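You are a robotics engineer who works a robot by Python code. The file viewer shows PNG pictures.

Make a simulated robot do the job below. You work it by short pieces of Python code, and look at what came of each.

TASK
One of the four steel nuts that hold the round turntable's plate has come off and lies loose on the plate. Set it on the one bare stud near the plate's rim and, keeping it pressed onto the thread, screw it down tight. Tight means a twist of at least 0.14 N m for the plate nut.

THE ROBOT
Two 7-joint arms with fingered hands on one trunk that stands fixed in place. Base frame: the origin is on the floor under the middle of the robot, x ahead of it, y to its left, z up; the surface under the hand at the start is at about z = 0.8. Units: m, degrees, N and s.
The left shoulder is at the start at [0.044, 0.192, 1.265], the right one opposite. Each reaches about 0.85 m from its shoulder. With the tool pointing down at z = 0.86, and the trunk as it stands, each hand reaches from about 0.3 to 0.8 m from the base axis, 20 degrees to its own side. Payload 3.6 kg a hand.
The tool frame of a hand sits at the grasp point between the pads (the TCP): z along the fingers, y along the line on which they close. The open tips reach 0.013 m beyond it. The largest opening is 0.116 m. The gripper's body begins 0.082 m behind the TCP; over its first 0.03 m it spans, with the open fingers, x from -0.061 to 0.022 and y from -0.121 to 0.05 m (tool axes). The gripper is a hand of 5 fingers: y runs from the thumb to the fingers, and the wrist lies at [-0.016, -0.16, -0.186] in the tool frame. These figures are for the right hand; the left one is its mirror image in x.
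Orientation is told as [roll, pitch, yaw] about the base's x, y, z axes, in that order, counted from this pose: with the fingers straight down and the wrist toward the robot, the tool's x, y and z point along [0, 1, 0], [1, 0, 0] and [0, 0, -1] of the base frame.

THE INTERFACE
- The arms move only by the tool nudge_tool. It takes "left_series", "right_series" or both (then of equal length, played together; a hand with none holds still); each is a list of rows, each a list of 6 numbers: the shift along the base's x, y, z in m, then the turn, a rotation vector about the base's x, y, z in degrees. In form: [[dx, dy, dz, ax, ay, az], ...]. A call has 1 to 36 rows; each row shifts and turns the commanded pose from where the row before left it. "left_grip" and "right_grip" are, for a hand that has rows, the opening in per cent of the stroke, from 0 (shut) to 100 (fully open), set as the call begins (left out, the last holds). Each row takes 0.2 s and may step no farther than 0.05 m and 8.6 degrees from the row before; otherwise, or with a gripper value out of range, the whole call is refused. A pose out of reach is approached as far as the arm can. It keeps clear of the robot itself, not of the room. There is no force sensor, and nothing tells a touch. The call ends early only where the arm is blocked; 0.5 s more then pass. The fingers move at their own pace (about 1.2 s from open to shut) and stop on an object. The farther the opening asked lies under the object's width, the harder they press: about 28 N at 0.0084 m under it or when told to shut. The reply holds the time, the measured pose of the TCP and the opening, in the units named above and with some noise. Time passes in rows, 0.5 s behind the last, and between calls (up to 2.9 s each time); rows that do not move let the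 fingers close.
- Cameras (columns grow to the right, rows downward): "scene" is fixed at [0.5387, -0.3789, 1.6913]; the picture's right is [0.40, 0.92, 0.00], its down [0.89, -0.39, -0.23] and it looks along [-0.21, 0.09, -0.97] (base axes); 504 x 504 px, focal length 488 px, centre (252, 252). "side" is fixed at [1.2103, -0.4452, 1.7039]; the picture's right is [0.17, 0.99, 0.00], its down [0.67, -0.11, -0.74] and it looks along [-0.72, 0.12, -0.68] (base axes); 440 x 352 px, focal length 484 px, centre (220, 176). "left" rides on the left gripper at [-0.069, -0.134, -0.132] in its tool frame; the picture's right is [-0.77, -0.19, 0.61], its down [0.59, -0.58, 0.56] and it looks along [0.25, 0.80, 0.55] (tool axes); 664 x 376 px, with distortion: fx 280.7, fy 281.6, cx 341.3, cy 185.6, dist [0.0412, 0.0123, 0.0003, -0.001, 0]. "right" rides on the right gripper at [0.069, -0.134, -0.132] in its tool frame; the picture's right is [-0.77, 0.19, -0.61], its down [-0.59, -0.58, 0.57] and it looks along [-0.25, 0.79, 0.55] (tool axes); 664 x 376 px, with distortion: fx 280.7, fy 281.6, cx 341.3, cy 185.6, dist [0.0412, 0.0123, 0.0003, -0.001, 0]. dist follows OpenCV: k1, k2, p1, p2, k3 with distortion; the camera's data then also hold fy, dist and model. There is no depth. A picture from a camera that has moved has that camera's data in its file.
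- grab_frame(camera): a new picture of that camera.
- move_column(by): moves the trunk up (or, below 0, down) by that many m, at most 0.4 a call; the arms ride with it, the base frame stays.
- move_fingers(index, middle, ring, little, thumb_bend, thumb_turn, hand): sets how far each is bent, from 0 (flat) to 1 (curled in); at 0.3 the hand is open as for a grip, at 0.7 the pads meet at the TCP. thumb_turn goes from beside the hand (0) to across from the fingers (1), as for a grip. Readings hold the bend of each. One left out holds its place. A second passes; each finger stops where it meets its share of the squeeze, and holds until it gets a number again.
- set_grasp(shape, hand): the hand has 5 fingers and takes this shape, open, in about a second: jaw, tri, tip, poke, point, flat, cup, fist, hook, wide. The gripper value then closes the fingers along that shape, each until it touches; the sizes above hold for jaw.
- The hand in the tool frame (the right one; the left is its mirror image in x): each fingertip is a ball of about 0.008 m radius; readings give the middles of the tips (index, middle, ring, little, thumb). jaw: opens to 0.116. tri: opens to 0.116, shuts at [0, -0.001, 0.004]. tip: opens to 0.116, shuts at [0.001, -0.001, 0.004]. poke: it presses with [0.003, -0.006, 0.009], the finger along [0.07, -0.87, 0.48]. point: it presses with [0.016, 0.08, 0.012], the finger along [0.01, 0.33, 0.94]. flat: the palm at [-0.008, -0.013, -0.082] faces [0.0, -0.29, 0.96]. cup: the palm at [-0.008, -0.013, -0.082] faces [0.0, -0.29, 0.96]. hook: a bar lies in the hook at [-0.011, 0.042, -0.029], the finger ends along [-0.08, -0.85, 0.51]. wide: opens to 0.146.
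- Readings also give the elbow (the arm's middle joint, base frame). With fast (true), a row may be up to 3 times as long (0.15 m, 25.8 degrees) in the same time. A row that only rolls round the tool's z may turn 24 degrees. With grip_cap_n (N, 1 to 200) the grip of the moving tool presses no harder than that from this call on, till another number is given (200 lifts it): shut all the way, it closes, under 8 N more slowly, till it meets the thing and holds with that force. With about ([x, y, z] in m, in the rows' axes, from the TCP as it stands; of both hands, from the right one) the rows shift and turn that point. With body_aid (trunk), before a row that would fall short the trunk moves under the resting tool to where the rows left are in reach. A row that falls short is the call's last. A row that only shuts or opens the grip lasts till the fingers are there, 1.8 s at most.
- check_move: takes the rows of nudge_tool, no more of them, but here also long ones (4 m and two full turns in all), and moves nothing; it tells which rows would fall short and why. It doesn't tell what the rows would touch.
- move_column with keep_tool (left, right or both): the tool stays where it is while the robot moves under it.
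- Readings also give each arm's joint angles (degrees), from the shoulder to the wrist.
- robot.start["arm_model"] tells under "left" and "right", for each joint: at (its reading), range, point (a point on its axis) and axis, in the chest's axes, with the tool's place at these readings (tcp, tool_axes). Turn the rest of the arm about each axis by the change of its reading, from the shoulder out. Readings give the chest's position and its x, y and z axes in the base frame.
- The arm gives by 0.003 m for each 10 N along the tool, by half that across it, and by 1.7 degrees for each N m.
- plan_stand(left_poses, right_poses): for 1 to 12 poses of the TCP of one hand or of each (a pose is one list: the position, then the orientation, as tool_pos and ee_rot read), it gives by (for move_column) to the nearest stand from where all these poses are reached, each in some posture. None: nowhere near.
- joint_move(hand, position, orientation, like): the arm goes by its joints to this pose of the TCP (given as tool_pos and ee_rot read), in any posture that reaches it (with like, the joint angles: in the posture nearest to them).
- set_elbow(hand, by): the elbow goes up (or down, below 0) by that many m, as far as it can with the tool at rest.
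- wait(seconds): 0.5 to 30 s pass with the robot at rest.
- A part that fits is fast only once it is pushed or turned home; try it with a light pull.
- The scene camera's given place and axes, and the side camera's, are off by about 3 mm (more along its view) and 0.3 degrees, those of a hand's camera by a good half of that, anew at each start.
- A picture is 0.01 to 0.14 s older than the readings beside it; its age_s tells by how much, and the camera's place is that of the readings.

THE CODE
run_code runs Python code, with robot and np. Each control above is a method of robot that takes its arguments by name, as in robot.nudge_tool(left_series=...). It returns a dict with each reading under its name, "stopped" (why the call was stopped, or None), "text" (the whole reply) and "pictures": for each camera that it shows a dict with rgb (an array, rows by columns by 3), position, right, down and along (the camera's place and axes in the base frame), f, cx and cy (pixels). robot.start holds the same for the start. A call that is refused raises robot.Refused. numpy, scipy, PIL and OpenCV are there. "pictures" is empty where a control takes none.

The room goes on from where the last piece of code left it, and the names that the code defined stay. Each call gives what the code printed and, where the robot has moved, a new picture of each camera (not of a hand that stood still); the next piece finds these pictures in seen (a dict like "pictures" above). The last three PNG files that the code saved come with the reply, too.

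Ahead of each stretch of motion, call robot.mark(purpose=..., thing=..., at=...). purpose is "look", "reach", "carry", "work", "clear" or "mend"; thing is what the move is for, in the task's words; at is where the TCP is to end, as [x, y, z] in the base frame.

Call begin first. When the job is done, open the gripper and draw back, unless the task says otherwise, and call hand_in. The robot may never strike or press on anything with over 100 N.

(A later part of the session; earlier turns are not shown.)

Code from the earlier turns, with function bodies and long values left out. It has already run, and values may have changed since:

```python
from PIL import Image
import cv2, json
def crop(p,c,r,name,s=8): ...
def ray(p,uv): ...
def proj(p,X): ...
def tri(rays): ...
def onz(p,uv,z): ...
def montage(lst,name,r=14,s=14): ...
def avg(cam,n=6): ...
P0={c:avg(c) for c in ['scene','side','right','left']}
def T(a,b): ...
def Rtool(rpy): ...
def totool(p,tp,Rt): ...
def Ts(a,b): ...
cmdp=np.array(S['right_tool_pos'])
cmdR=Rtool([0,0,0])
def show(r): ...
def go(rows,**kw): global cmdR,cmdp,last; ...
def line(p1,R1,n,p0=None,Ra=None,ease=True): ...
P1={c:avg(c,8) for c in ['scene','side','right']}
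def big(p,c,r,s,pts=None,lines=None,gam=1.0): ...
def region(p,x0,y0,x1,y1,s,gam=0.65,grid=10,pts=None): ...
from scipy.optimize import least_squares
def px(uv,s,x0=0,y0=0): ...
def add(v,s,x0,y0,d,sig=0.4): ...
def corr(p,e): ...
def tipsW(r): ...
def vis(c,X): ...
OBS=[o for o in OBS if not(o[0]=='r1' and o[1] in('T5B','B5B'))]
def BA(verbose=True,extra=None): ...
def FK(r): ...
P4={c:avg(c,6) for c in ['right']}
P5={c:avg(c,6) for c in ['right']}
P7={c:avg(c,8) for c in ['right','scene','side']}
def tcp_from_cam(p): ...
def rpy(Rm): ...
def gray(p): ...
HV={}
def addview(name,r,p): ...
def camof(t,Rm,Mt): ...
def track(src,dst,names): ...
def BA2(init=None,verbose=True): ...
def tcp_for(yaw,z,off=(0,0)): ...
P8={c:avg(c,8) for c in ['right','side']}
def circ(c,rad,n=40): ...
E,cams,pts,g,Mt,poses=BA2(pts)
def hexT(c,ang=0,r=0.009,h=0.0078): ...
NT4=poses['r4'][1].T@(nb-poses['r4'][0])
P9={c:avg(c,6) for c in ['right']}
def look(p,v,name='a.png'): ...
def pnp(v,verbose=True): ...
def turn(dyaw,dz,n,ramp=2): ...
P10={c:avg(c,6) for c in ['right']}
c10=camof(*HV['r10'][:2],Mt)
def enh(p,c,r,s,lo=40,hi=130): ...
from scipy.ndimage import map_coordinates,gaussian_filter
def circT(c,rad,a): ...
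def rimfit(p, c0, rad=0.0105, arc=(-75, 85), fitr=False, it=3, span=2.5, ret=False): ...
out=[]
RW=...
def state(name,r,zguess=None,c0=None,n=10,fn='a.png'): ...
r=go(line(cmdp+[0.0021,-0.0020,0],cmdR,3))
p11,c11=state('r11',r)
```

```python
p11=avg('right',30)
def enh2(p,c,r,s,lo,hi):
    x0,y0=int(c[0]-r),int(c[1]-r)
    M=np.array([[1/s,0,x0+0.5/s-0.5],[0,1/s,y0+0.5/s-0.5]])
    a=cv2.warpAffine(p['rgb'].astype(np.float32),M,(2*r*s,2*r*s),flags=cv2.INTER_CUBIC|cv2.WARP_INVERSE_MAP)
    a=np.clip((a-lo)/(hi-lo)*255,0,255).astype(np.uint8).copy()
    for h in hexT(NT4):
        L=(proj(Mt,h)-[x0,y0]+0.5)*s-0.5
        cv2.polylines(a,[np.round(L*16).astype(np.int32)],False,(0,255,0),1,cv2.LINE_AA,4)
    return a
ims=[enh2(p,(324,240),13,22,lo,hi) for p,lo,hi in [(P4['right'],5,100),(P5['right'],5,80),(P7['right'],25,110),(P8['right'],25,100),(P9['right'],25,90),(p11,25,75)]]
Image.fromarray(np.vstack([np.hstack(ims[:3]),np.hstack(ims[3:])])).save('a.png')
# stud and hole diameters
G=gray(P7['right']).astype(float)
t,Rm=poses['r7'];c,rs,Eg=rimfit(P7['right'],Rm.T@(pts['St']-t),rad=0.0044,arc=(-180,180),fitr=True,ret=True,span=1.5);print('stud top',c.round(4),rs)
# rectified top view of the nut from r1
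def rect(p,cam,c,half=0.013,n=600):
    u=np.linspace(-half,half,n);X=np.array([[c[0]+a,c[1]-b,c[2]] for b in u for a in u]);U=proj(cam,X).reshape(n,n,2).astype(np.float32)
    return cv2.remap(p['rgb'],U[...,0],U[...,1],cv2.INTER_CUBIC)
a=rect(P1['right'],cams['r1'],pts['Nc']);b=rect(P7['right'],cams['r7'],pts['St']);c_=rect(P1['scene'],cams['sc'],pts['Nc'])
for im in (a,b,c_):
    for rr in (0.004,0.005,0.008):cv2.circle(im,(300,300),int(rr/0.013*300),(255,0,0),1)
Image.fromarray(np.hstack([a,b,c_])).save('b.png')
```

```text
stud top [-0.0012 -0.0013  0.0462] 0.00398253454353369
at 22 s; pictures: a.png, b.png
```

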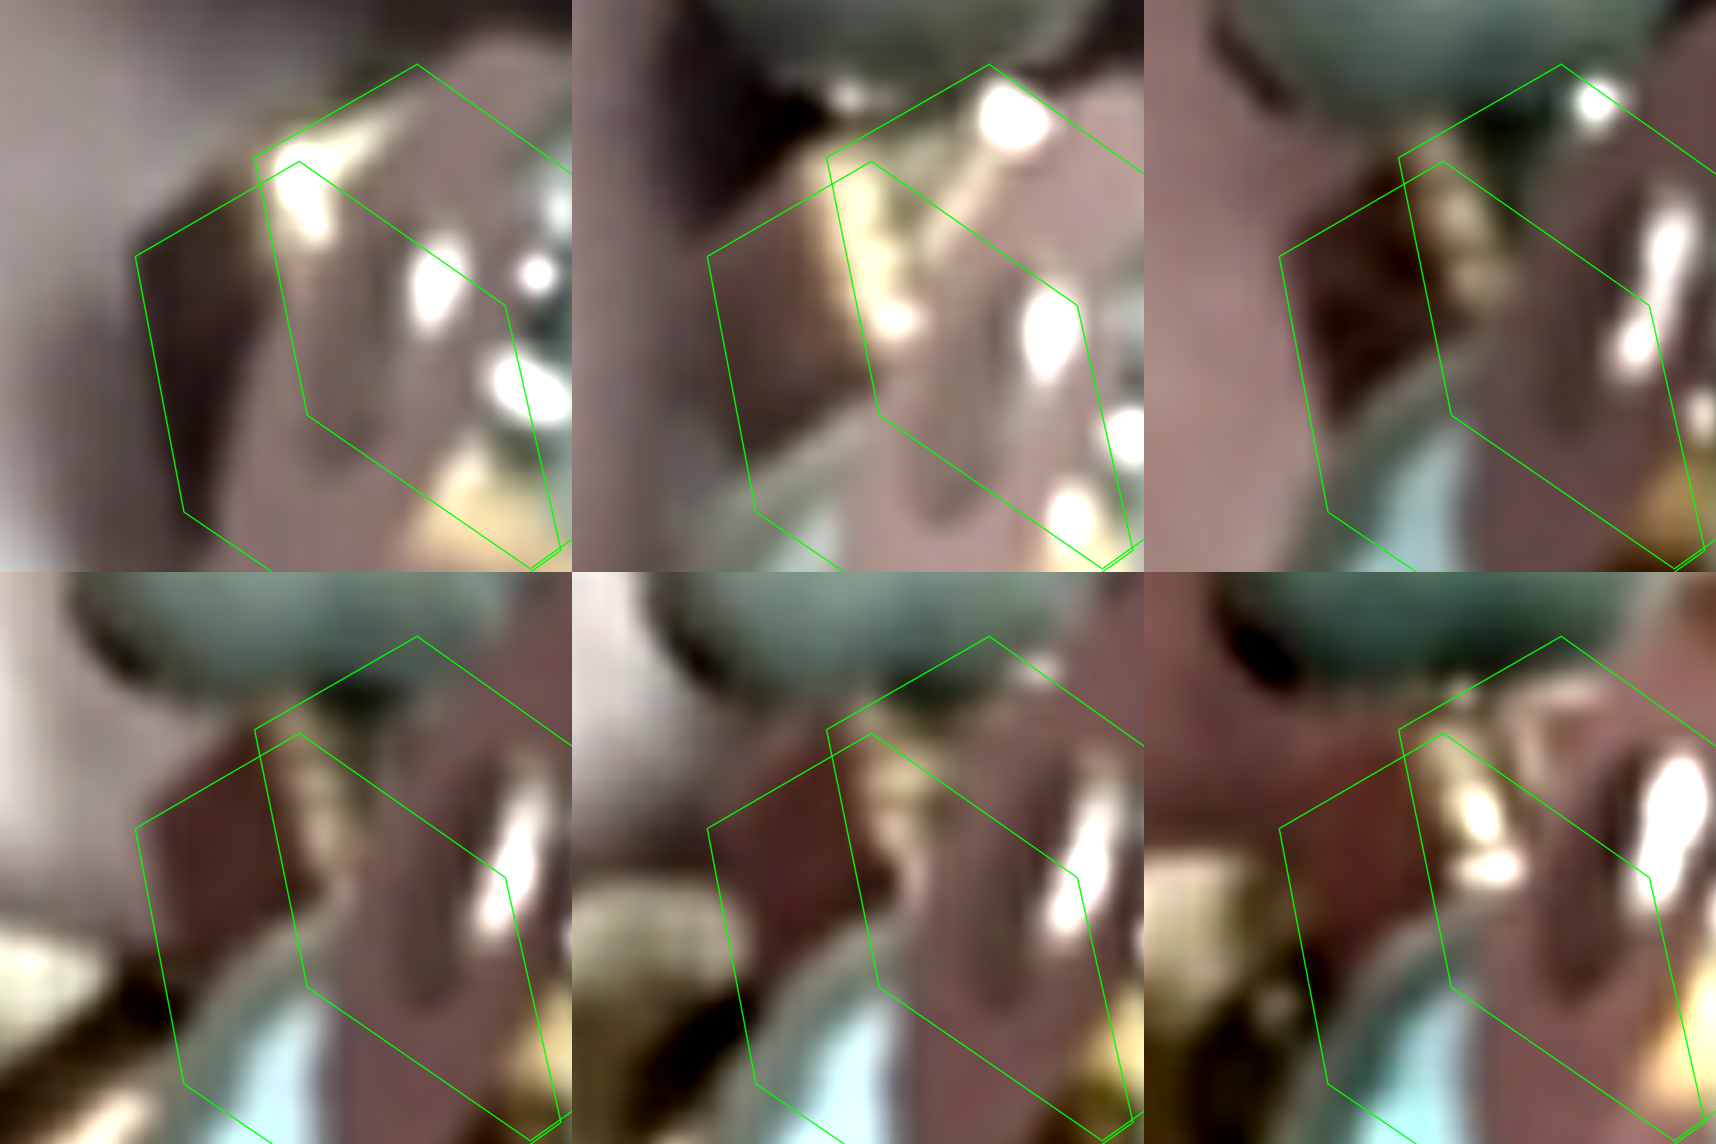

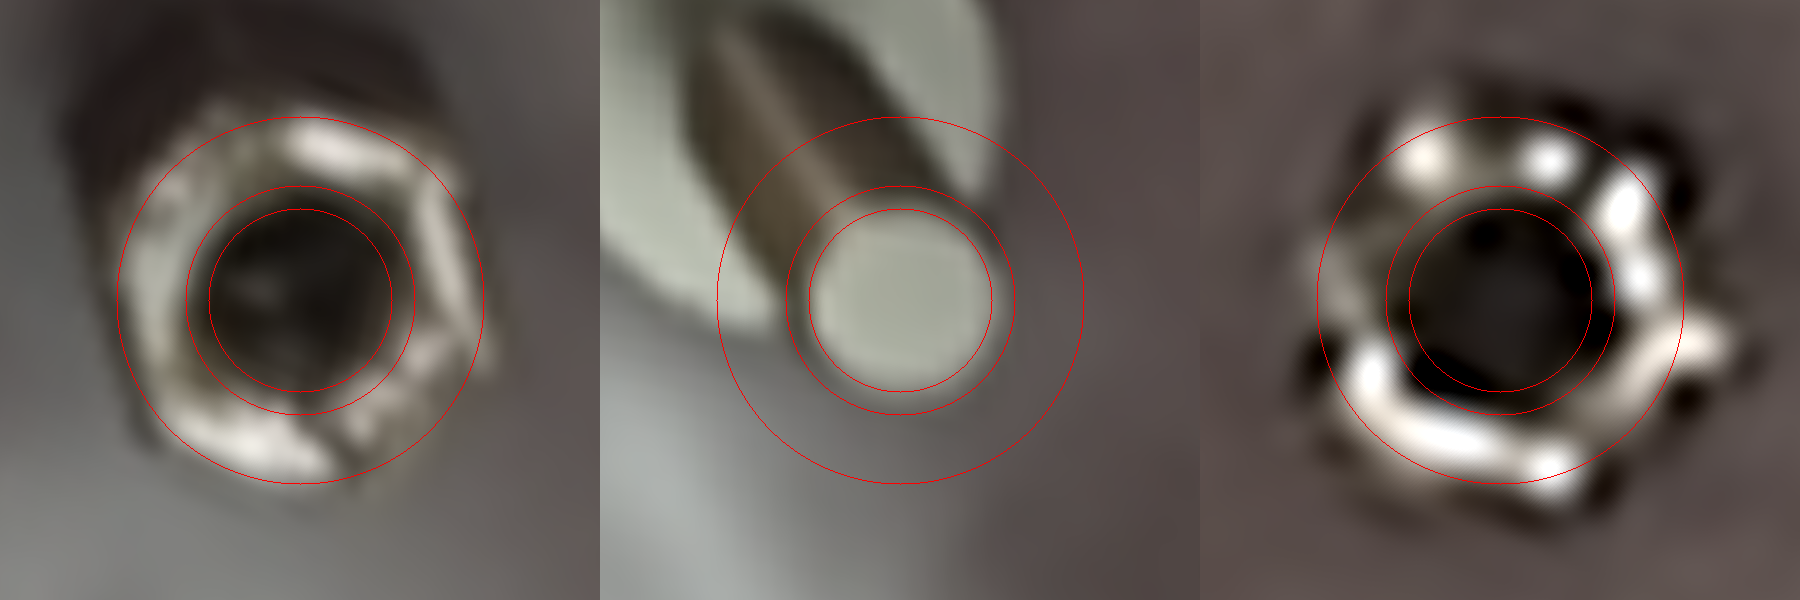

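```python
rows=np.array(turn(150,0,20));w=rows[:,5]/150
d=np.array([0.0833,-0.7060,0.8243])-cmdp
rows[:,:3]=w[:,None]*d
r=go(rows);show(r);r12=r
p12,c12=state('r12',r)
WT=proj(Mt,np.array([0.00044,-0.00083,0.0234]))[0]
def lateral(c):
    # offset of the stud from the held nut in tool x,y (m), the nut resting on the stud's tip
    o,d=ray(Mt,WT);return c[:2]-(o+d*(c[2]-o[2])/d[2])[:2]
print(lateral(c12).round(4),lateral(c11).round(4))
```

```text
t 26.0 stopped None
  right_tool_pos [0.0832, -0.7055, 0.8258]
  right_ee_rot [-0.1, -0.1, -30.1]
  right_gripper_width 0.0077
  right_bend [0.68, 0.7, 1.0, 1.0, 0.66, 1.0]
  right_fingertips [[0.0099, 0.0099, 0.0049], [-0.0109, 0.009, 0.0036], [-0.0257, -0.0252, -0.0648], [-0.0379, -0.0259, -0.0721], [0.0006, -0.0129, 0.0017]]
  right_joint angles [-44.3, 40.0, 42.4, 71.0, 106.5, -35.8, -58.4]
  right_elbow [-0.1681, -0.3867, 1.1155]
  chest position [0.0141, -0.001, 1.2645]
r12 cmd [ 0.0833 -0.706   0.8243] meas [ 0.0841 -0.7052  0.8259] fk [ 0.0834 -0.7051  0.8258] rpy [ -0.11  -0.09 -30.14] stud in tool [-0.0005 -0.0001  0.0232]
[-0.001   0.0009] [-0.0001  0.0005]
at 26 s; pictures: scene, right, side, a.png
```

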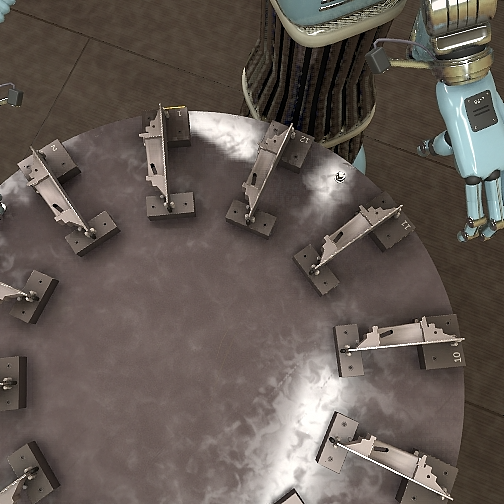

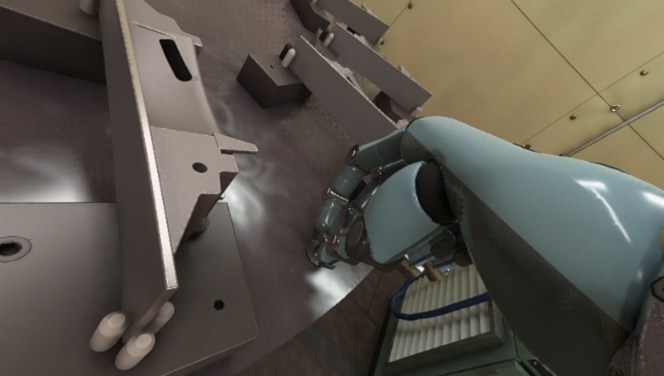

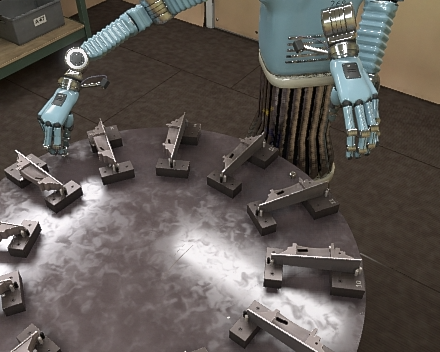

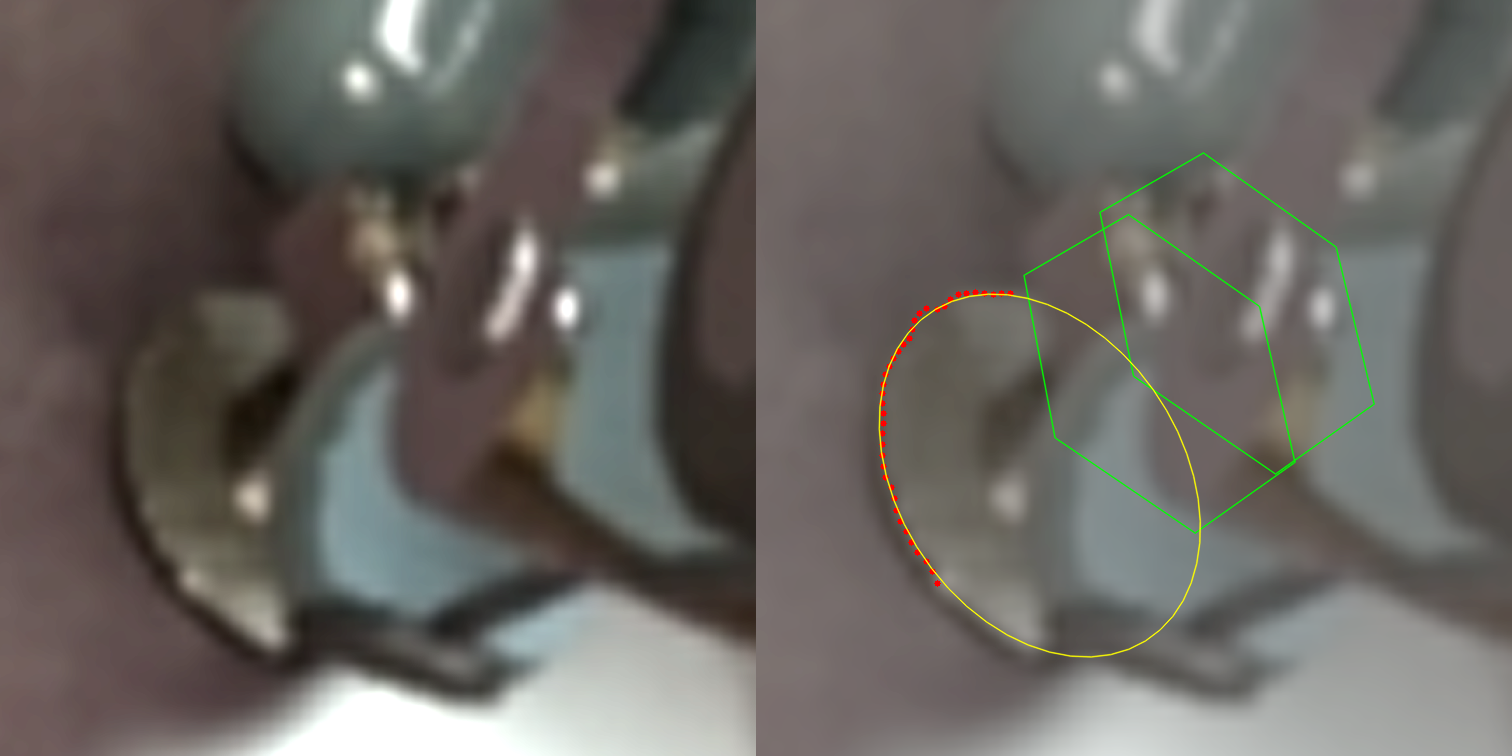

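```python
cen=cmdp+np.array([0,-0.0012,-0.0012])
path=[cmdp.copy(),cen.copy()]
N=16
for i in range(1,N+1):
    rr=0.0005+0.0010*i/N;a=-np.pi/2-2*np.pi*2*i/N
    path.append(cen+[rr*np.cos(a),rr*np.sin(a),0])
path.append(cen.copy())
rows=[np.r_[d,0,0,0] for d in np.diff(np.array(path),axis=0)]
r=go(rows);show(r);r13=r
p13,c13=state('r13',r);print(lateral(c13).round(4))
```

```text
t 29.9 stopped None
  right_tool_pos [0.0834, -0.7048, 0.8256]
  right_ee_rot [-0.1, -0.1, -30.2]
  right_gripper_width 0.0077
  right_bend [0.68, 0.7, 1.0, 1.0, 0.66, 1.0]
  right_fingertips [[0.0099, 0.0099, 0.0049], [-0.0109, 0.009, 0.0036], [-0.0257, -0.0252, -0.0648], [-0.0379, -0.0259, -0.0721], [0.0006, -0.0129, 0.0017]]
  right_joint angles [-43.9, 40.0, 42.6, 70.5, 106.4, -36.1, -58.6]
  right_elbow [-0.1635, -0.3889, 1.112]
  chest position [0.0141, -0.001, 1.2645]
r13 cmd [ 0.0833 -0.7072  0.8231] meas [ 0.0832 -0.7045  0.8245] fk [ 0.0836 -0.7062  0.8251] rpy [ -0.12  -0.11 -30.18] stud in tool [ 0.0007 -0.0006  0.0221]
[-0.0003  0.0014]
at 30 s; pictures: scene, side, a.png
```

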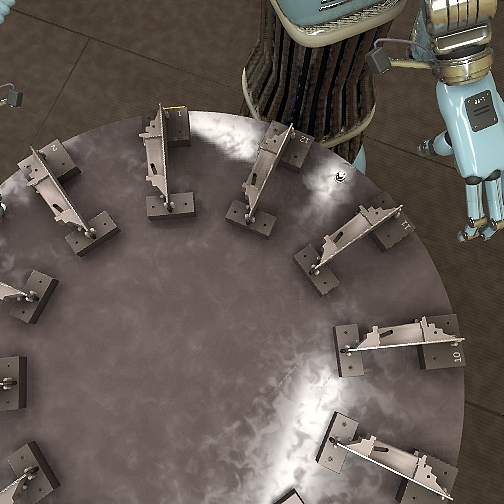

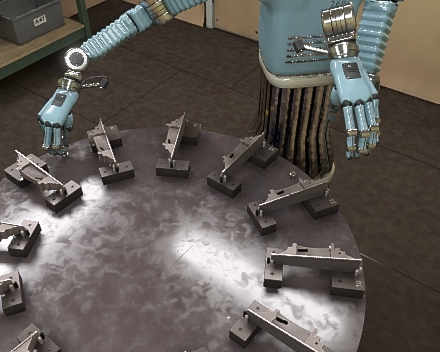

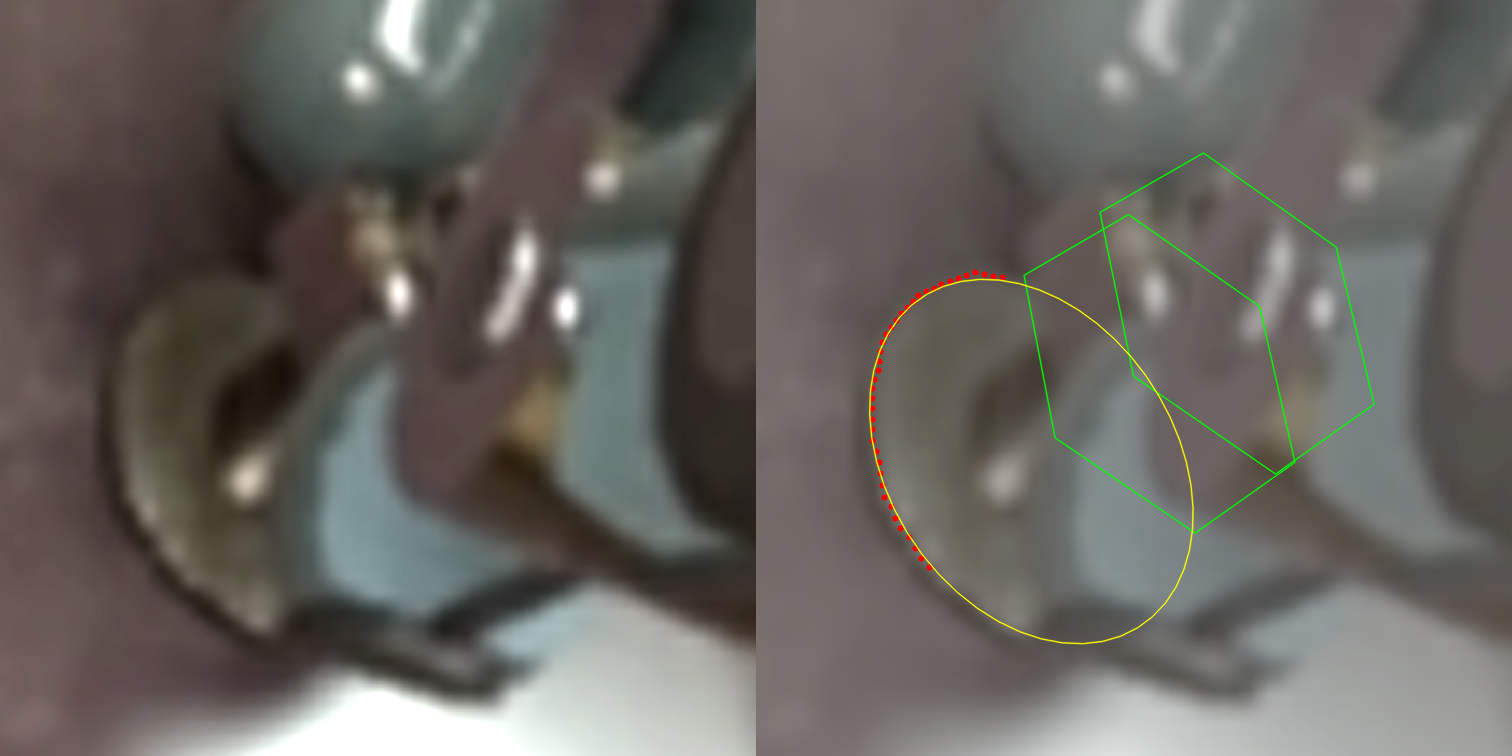

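```python
def klt(src,dst,names,win=13,tsrc=None):
    oo=[o for o in OBS if o[0]==src and o[1] in names]
    a=np.array([o[2] for o in oo],np.float32)
    c0=camof(*HV[src][:2],Mt);c1=camof(*HV[dst][:2],Mt);X=np.array([pts[o[1]] for o in oo])
    b0=(a+proj(c1,X)-proj(c0,X)).astype(np.float32)
    b,st_,er=cv2.calcOpticalFlowPyrLK(gray(HV[src][2]),gray(HV[dst][2]),a,b0.copy(),winSize=(win,win),maxLevel=0,flags=cv2.OPTFLOW_USE_INITIAL_FLOW,criteria=(3,50,0.001))
    for o,bb,s_,bb0 in zip(oo,b,st_,b0):
        if s_ and np.linalg.norm(bb-bb0)<5: OBS.append((dst,o[1],bb.astype(float),0.25))
F30=['T3B','B3B','T3C','B3C','T3h2','T2h2','T2oh','T2oC','X2hole','Xw1','X2lug']
klt('r7','r12',F30);klt('r12','r13',F30)
for v in ['r7','r9','r12','r13']:pnp(v)
Image.fromarray(region(p13,0,0,420,376,4,pts=[o[2] for o in OBS if o[0]=='r13'])).save('a.png')
```

```text
r7 n 19 pose [ 0.0847 -0.7048  0.8621] [ -0.11  -0.17 -30.24] rms 0.91 stud top in tool [-0.0013 -0.0014  0.0462]
r9 n 14 pose [ 0.0833 -0.705   0.827 ] [ 1.000e-02  2.100e-01 -1.219e+01] rms 0.53 stud top in tool [-0.0005 -0.0003  0.0111]
r12 n 9 pose [ 0.0831 -0.7049  0.826 ] [ -0.13  -0.08 -30.1 ] rms 1.56 stud top in tool [-0.0005  0.0001  0.0102]
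r13 n 6 pose [ 0.0828 -0.7065  0.8245] [ -0.12  -0.1  -30.17] rms 1.29 stud top in tool [ 0.001  -0.0005  0.0086]
at 30 s; pictures: a.png
```

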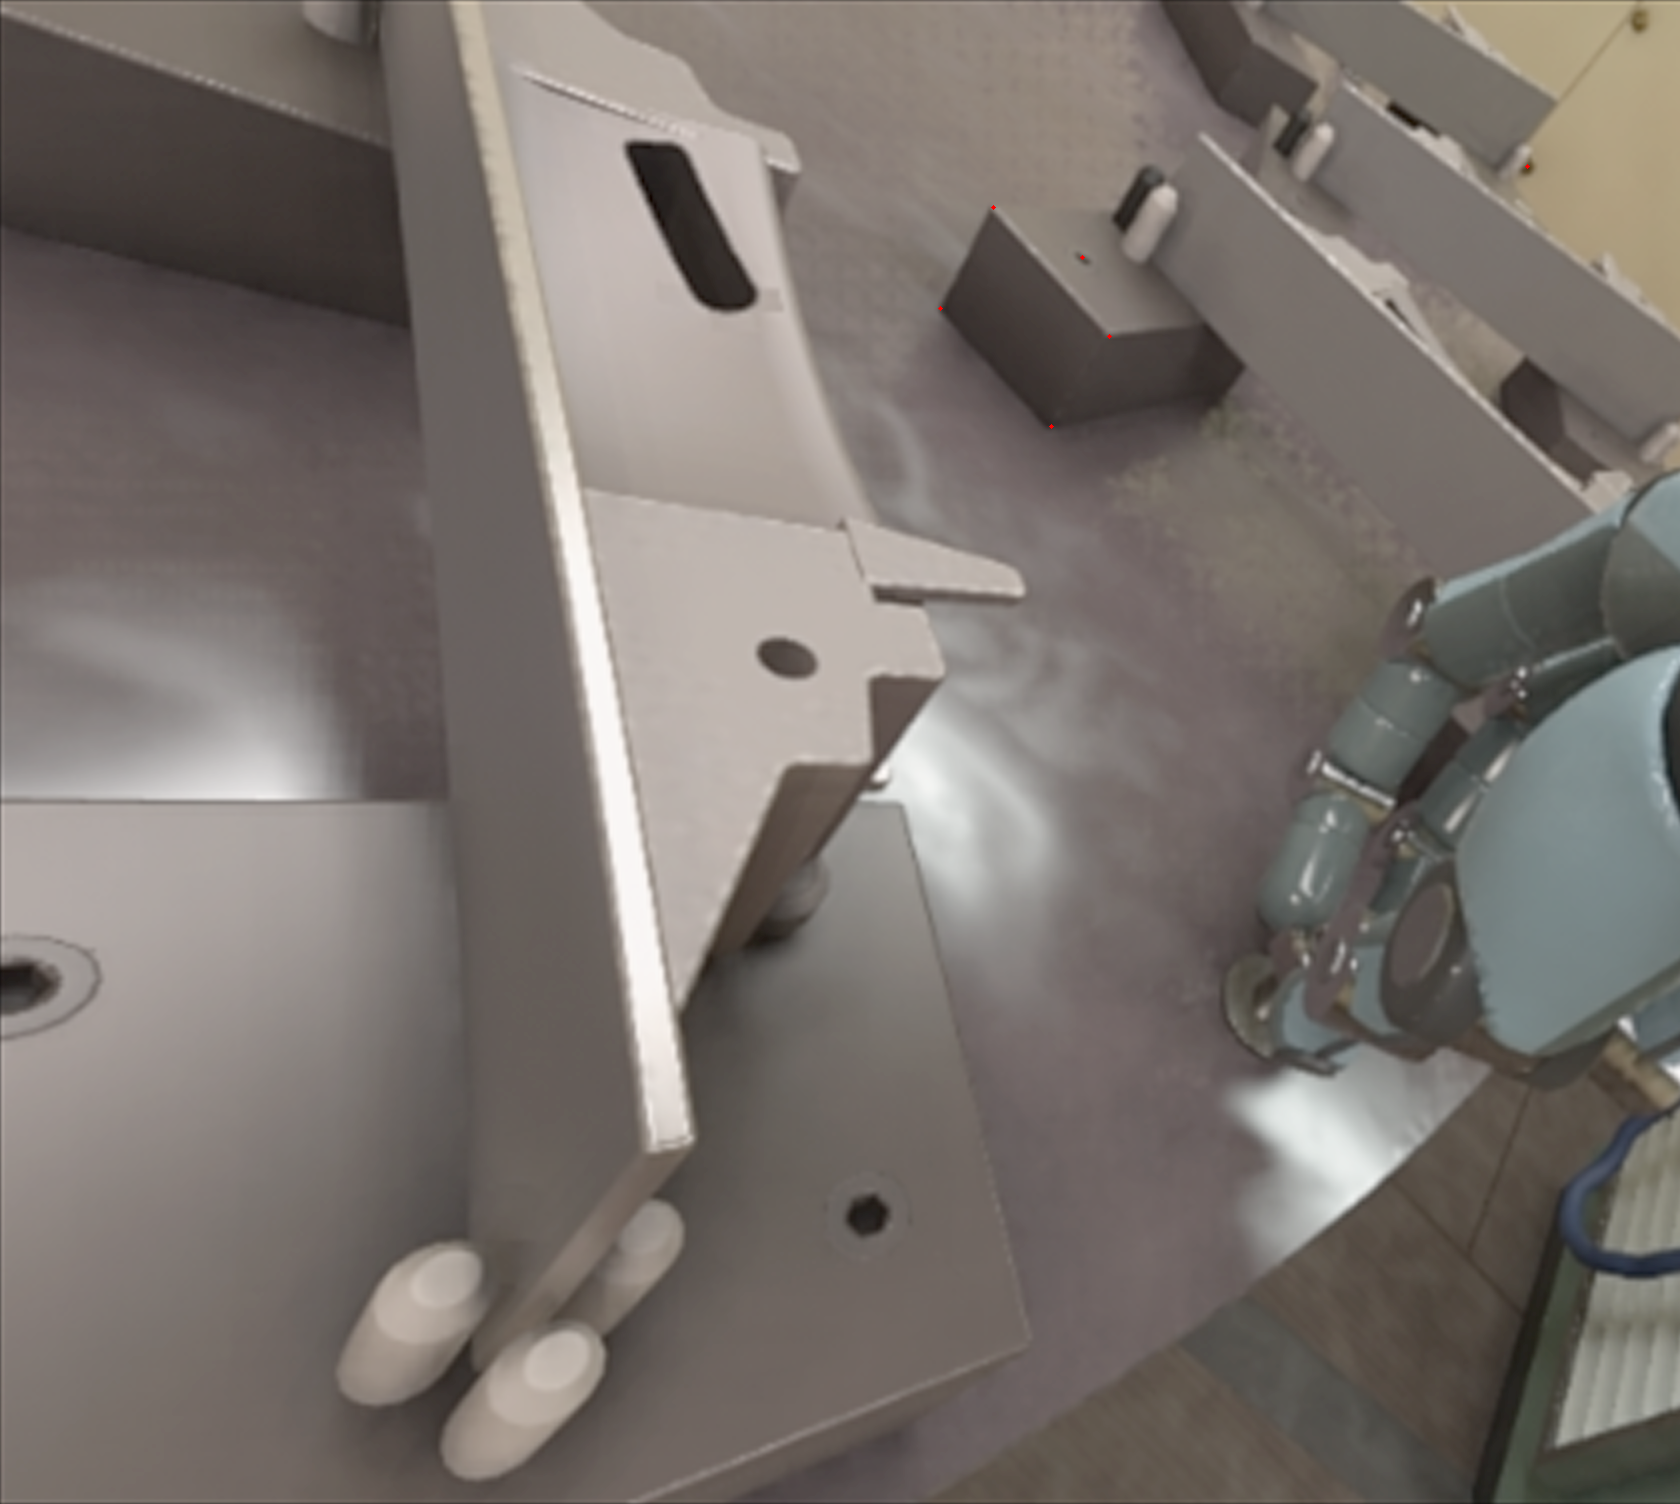

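```python
OBS=[o for o in OBS if o[0] not in('r12','r13')]
add('r13',4,0,0,{'T3B':(993,207),'B3B':(940,308),'T3C':(1109,336),'B3C':(1051,426),'T3h2':(1082,258),'T2oh':(867,1215),'T2oC':(1031,1340),'X2hole':(787,657),'Xw1':(1527,166)},0.25)
def klt2(src,dst,win=15):
    oo=[o for o in OBS if o[0]==src and o[1][0] in 'TBX']
    a=np.array([o[2] for o in oo],np.float32)
    b,st_,er=cv2.calcOpticalFlowPyrLK(gray(HV[src][2]),gray(HV[dst][2]),a,None,winSize=(win,win),maxLevel=2,criteria=(3,50,0.001))
    for o,bb,s_ in zip(oo,b,st_):
        if s_: OBS.append((dst,o[1],bb.astype(float),0.25))
    return (b-a).round(2).tolist()
print(klt2('r13','r12'))
for v in ['r12','r13']:pnp(v)
```

```text
[[1.2999999523162842, 2.369999885559082], [1.3200000524520874, 1.9700000286102295], [0.9599999785423279, 2.119999885559082], [0.9200000166893005, 1.3799999952316284], [0.8700000047683716, 2.059999942779541], [2.1500000953674316, 1.090000033378601], [1.440000057220459, 0.7200000286102295], [3.0799999237060547, 3.0299999713897705], [0.4699999988079071, 1.059999942779541]]
r12 n 9 pose [ 0.0831 -0.7049  0.8259] [ -0.12  -0.1  -30.1 ] rms 1.35 stud top in tool [-0.0006  0.      0.01  ]
r13 n 9 pose [ 0.0829 -0.7063  0.8246] [ -0.13  -0.09 -30.2 ] rms 1.01 stud top in tool [ 0.0007 -0.0005  0.0088]
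at 30 s; pictures: none, as the robot has not moved
```

```python
robot.mark(purpose='work',thing='press the plate nut onto the thread and screw it on',at=[0.083,-0.706,0.823])
r=go(line(cmdp+[0,0.0003,-0.002],cmdR,2));show(r);r14=r
p14,c14=state('r14',r);print(klt2('r13','r14'));pnp('r14')
```

```text
t 30.4 stopped None
  right_tool_pos [0.083, -0.7075, 0.8231]
  right_ee_rot [-0.1, 0.0, -30.2]
  right_gripper_width 0.0077
  right_bend [0.68, 0.7, 1.0, 1.0, 0.66, 1.0]
  right_fingertips [[0.0099, 0.0099, 0.0049], [-0.0109, 0.009, 0.0036], [-0.0257, -0.0252, -0.0648], [-0.0379, -0.0259, -0.0721], [0.0006, -0.0129, 0.0017]]
  right_joint angles [-43.6, 39.9, 42.5, 70.1, 106.4, -36.1, -59.0]
  right_elbow [-0.165, -0.3889, 1.1092]
  chest position [0.0142, -0.0011, 1.2645]
r14 cmd [ 0.0833 -0.7069  0.8211] meas [ 0.0834 -0.7071  0.8234] fk [ 0.0834 -0.7063  0.8226] rpy [-1.20e-01 -2.00e-02 -3.02e+01] stud in tool [ 0.0008 -0.0008  0.0204]
[[0.75, -1.4800000190734863], [0.5600000023841858, -1.0399999618530273], [0.9100000262260437, -1.149999976158142], [1.0099999904632568, -1.4500000476837158], [0.7699999809265137, -1.2599999904632568], [1.25, -0.8199999928474426], [1.4700000286102295, -0.3700000047683716], [1.1799999475479126, -2.3499999046325684], [0.47999998927116394, -0.4699999988079071]]
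r14 n 9 pose [ 0.0831 -0.7064  0.823 ] [-1.200e-01 -3.000e-02 -3.019e+01] rms 1.24 stud top in tool [ 0.0007 -0.0007  0.0071]
at 30 s; pictures: scene, side, a.png
```

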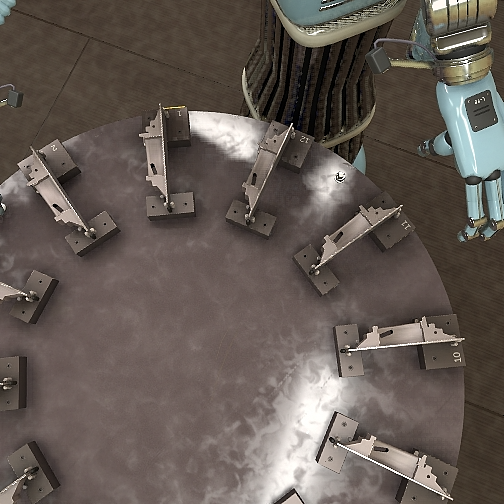

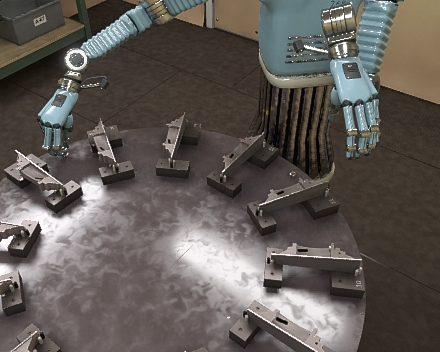

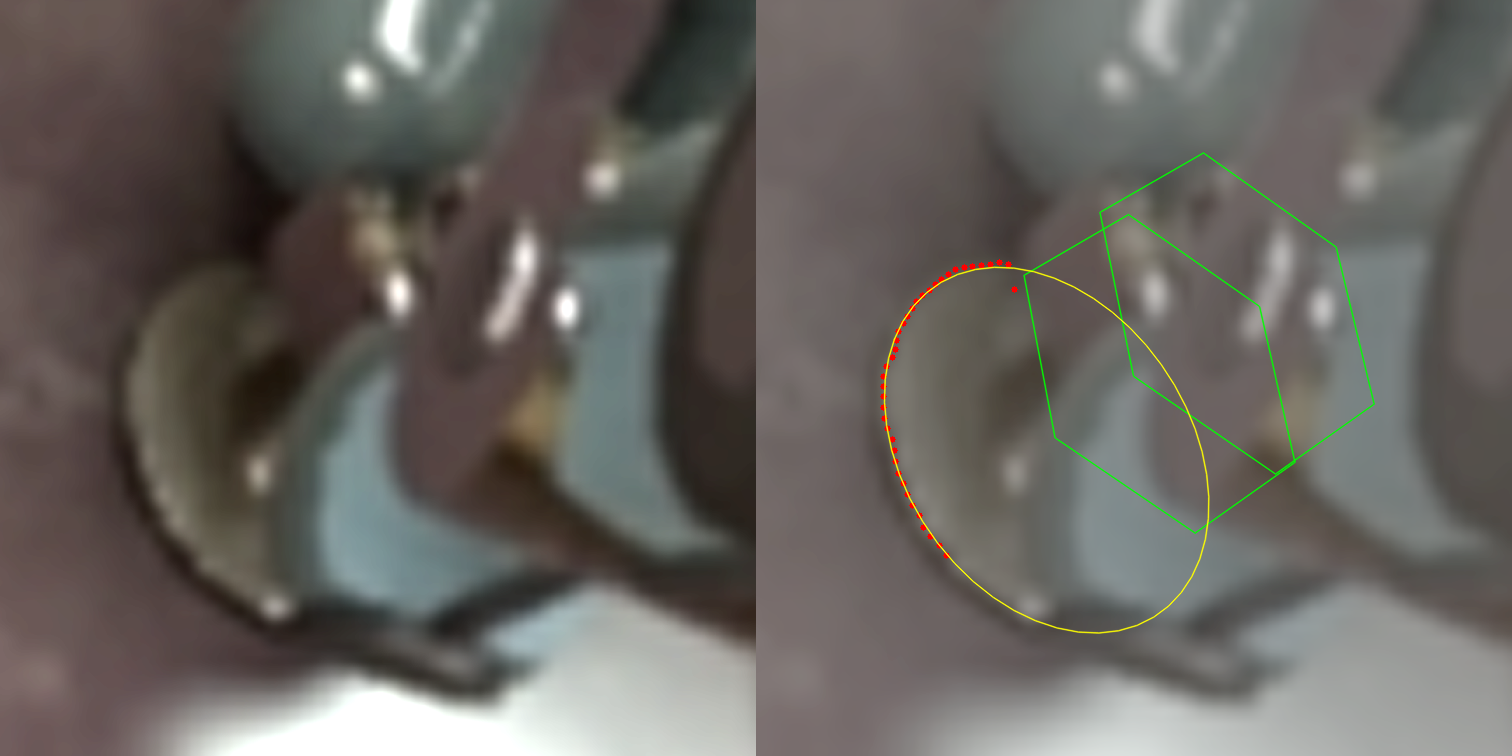

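```python
r=go(line(cmdp+[0,0,-0.0028],cmdR,3));show(r);r15=r
p15,c15=state('r15',r);print(klt2('r14','r15'));pnp('r15')
```

```text
t 31.4 stopped None
  right_tool_pos [0.0821, -0.7058, 0.8198]
  right_ee_rot [-0.1, -0.1, -30.2]
  right_gripper_width 0.0077
  right_bend [0.68, 0.7, 1.0, 1.0, 0.66, 1.0]
  right_fingertips [[0.0099, 0.0099, 0.0049], [-0.0109, 0.009, 0.0036], [-0.0257, -0.0252, -0.0648], [-0.0379, -0.0259, -0.0721], [0.0006, -0.0129, 0.0017]]
  right_joint angles [-43.2, 39.7, 42.5, 69.7, 106.4, -36.1, -59.5]
  right_elbow [-0.1634, -0.3879, 1.1109]
  chest position [0.0141, -0.0012, 1.2645]
r15 cmd [ 0.0833 -0.7069  0.8183] meas [ 0.0824 -0.7054  0.8196] fk [ 0.0834 -0.7064  0.8201] rpy [ -0.12  -0.07 -30.28] stud in tool [ 0.0009 -0.0005  0.0171]
[[1.5800000429153442, -2.940000057220459], [1.3799999952316284, -2.609999895095825], [1.6299999952316284, -2.940000057220459], [0.9300000071525574, -2.8399999141693115], [1.5299999713897705, -3.180000066757202], [3.4000000953674316, -3.5999999046325684], [3.7699999809265137, -3.25], [3.630000114440918, -6.059999942779541], [0.5400000214576721, -0.6899999976158142]]
r15 n 9 pose [ 0.0827 -0.7062  0.8199] [ -0.11  -0.05 -30.25] rms 1.51 stud top in tool [ 0.0008 -0.0002  0.0041]
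at 31 s; pictures: scene, right, side, a.png
```

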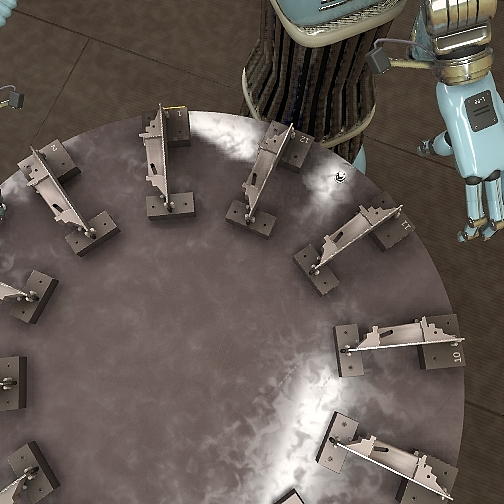

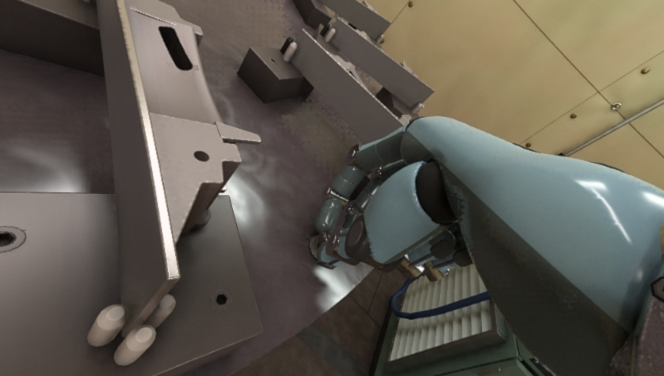

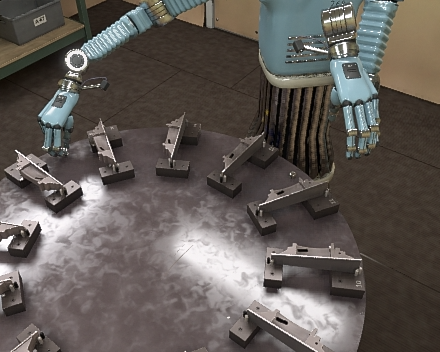

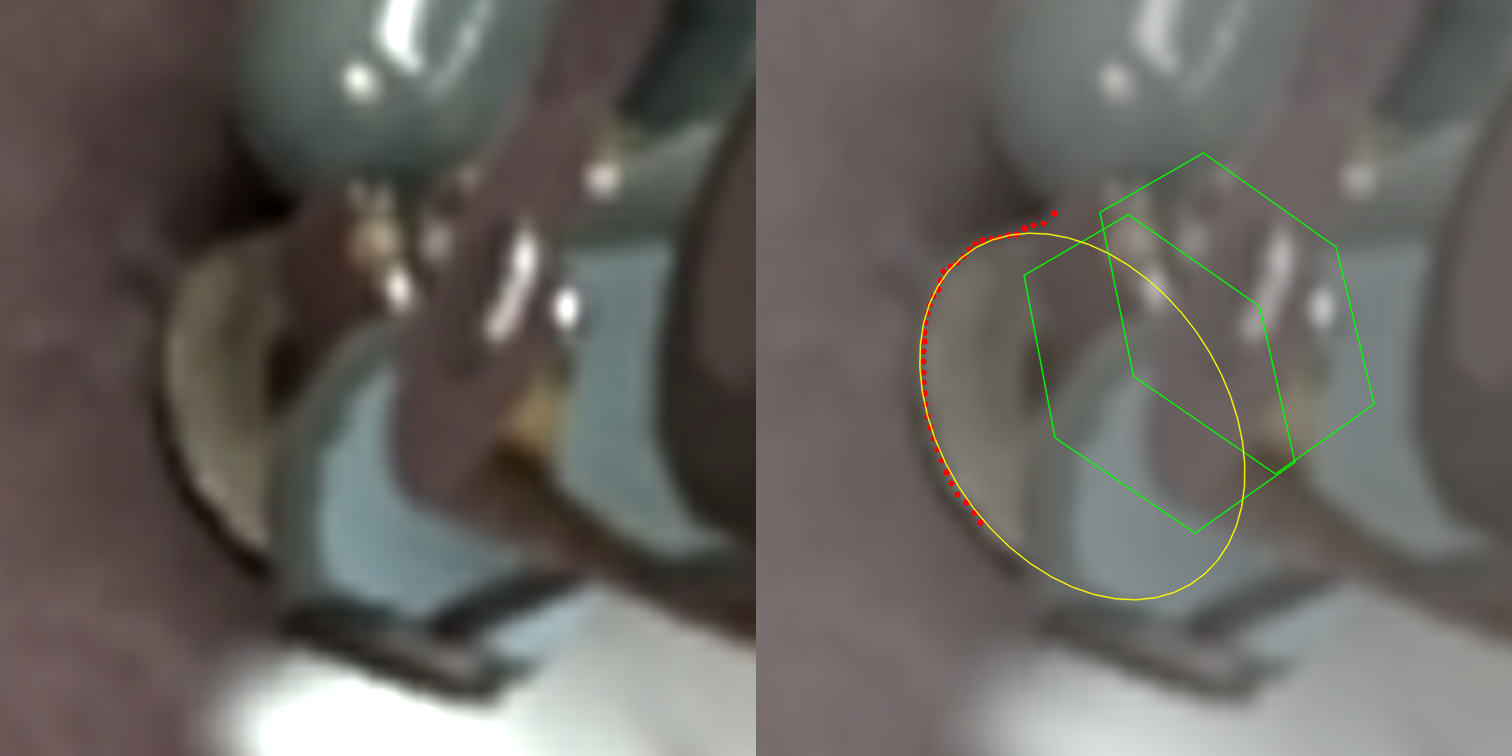

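```python
r=go(line(cmdp+[0,0,-0.0025],cmdR,3));show(r);r16=r
p16,c16=state('r16',r);print(klt2('r15','r16'));pnp('r16')
Image.fromarray(np.hstack([enh2(p,(324,240),13,22,15,90) for p in [p14,p15,p16]])).save('b.png')
```

```text
t 32.1 stopped None
  right_tool_pos [0.0834, -0.7067, 0.8202]
  right_ee_rot [-0.2, -0.1, -30.2]
  right_gripper_width 0.0077
  right_bend [0.68, 0.7, 1.0, 1.0, 0.66, 1.0]
  right_fingertips [[0.0099, 0.0099, 0.0049], [-0.0109, 0.009, 0.0036], [-0.0257, -0.0252, -0.0648], [-0.0379, -0.0259, -0.0721], [-0.0003, -0.0125, 0.0033]]
  right_joint angles [-43.0, 39.7, 42.5, 69.5, 106.3, -36.1, -59.7]
  right_elbow [-0.1648, -0.3851, 1.1114]
  chest position [0.0139, -0.0009, 1.2646]
r16 cmd [ 0.0833 -0.7069  0.8158] meas [ 0.0836 -0.7066  0.8197] fk [ 0.0833 -0.7068  0.8196] rpy [ -0.19  -0.11 -30.22] stud in tool [ 0.0007 -0.0001  0.017 ]
[[0.4000000059604645, -0.4300000071525574], [0.4000000059604645, -0.6399999856948853], [0.41999998688697815, -0.3799999952316284], [0.4699999988079071, -0.41999998688697815], [0.7300000190734863, -0.05999999865889549], [0.8799999952316284, -0.4000000059604645], [0.9200000166893005, -0.3400000035762787], [1.0099999904632568, -1.100000023841858], [0.05000000074505806, -0.23999999463558197]]
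r16 n 9 pose [ 0.0828 -0.7061  0.8193] [ -0.18  -0.05 -30.23] rms 1.44 stud top in tool [ 0.0007 -0.0003  0.0034]
at 32 s; pictures: scene, side, a.png, b.png
```

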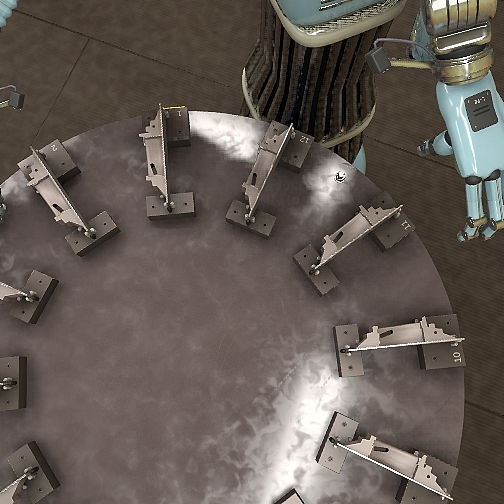

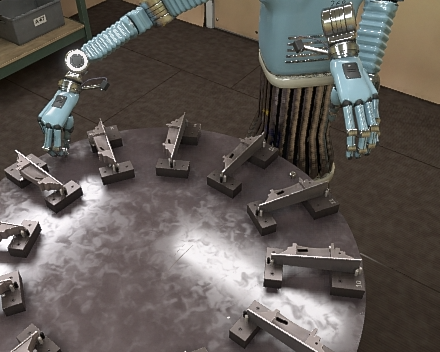

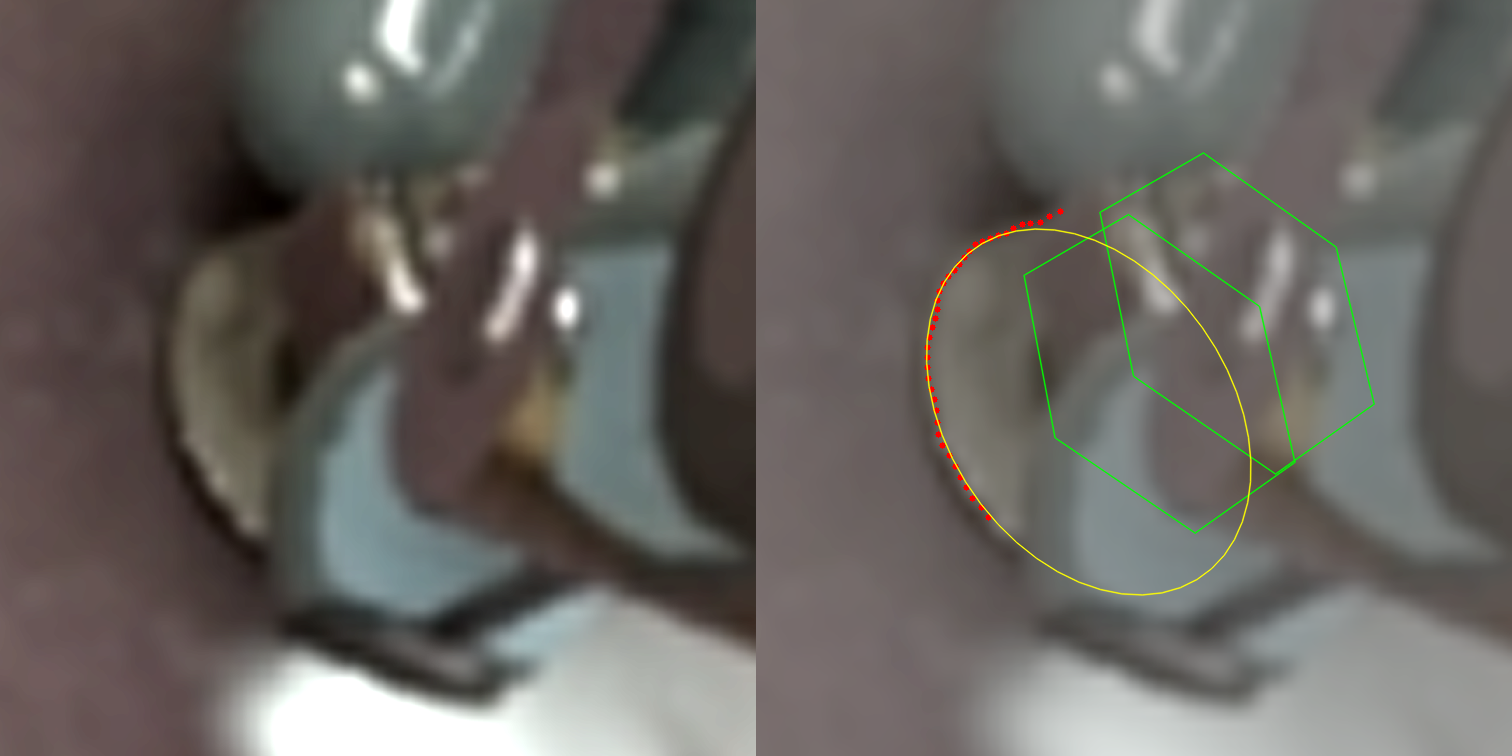

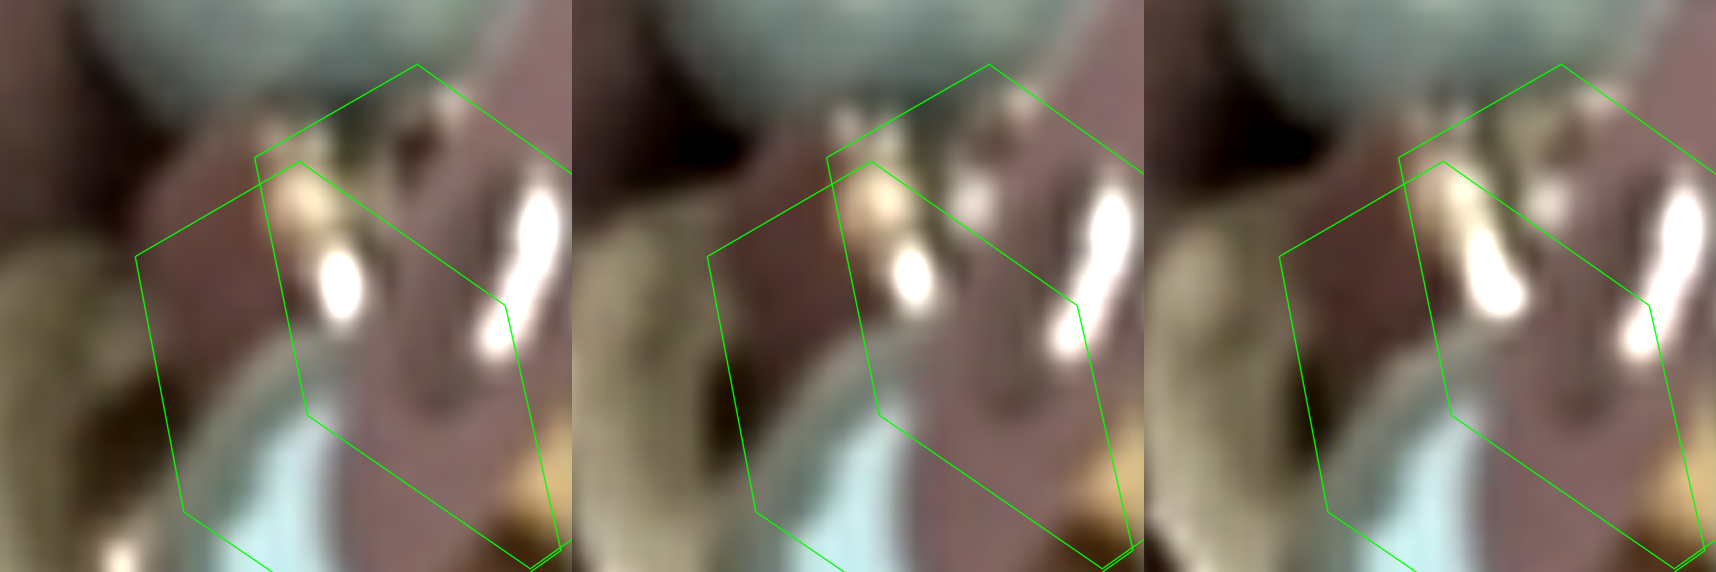

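```python
robot.mark(purpose='work',thing='screw the plate nut down',at=[0.084,-0.707,0.818])
rows=np.array(turn(-150,0,16));w=rows[:,5]/-150
d=np.array([0.0848,-0.7073,0.8150])-cmdp
rows[:,:3]=w[:,None]*d
print(robot.check_move(right_series=rows.tolist())['text'])
r=go(rows);show(r);r17=r
p17,c17=state('r17',r)
```

```text
every row is in reach
right fingertips at the last pose, as now bent (base frame): [[0.074, -0.716, 0.811], [0.075, -0.695, 0.812], [0.109, -0.68, 0.881], [0.111, -0.668, 0.888], [0.097, -0.706, 0.813]]
t 36.0 stopped None
  right_tool_pos [0.0836, -0.7063, 0.8176]
  right_ee_rot [0.1, 0.1, 179.9]
  right_gripper_width 0.0075
  right_bend [0.69, 0.7, 1.0, 1.0, 0.65, 1.0]
  right_fingertips [[0.0096, 0.0089, 0.004], [-0.0115, 0.008, 0.0032], [-0.0257, -0.0252, -0.0648], [-0.0379, -0.0259, -0.0721], [0.0016, -0.0147, 0.0039]]
  right_joint angles [23.0, 46.8, 70.5, 28.2, -48.9, -97.4, 112.6]
  right_elbow [0.1423, -0.4321, 1.0883]
  chest position [0.014, 0.0004, 1.2639]
r17 cmd [ 0.0848 -0.7073  0.815 ] meas [ 0.0839 -0.7059  0.8174] fk [ 0.0837 -0.7045  0.8177] rpy [1.0000e-01 3.0000e-02 1.7991e+02] stud in tool [ 0.0018 -0.0008  0.0148]
at 36 s; pictures: scene, right, side, a.png
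```

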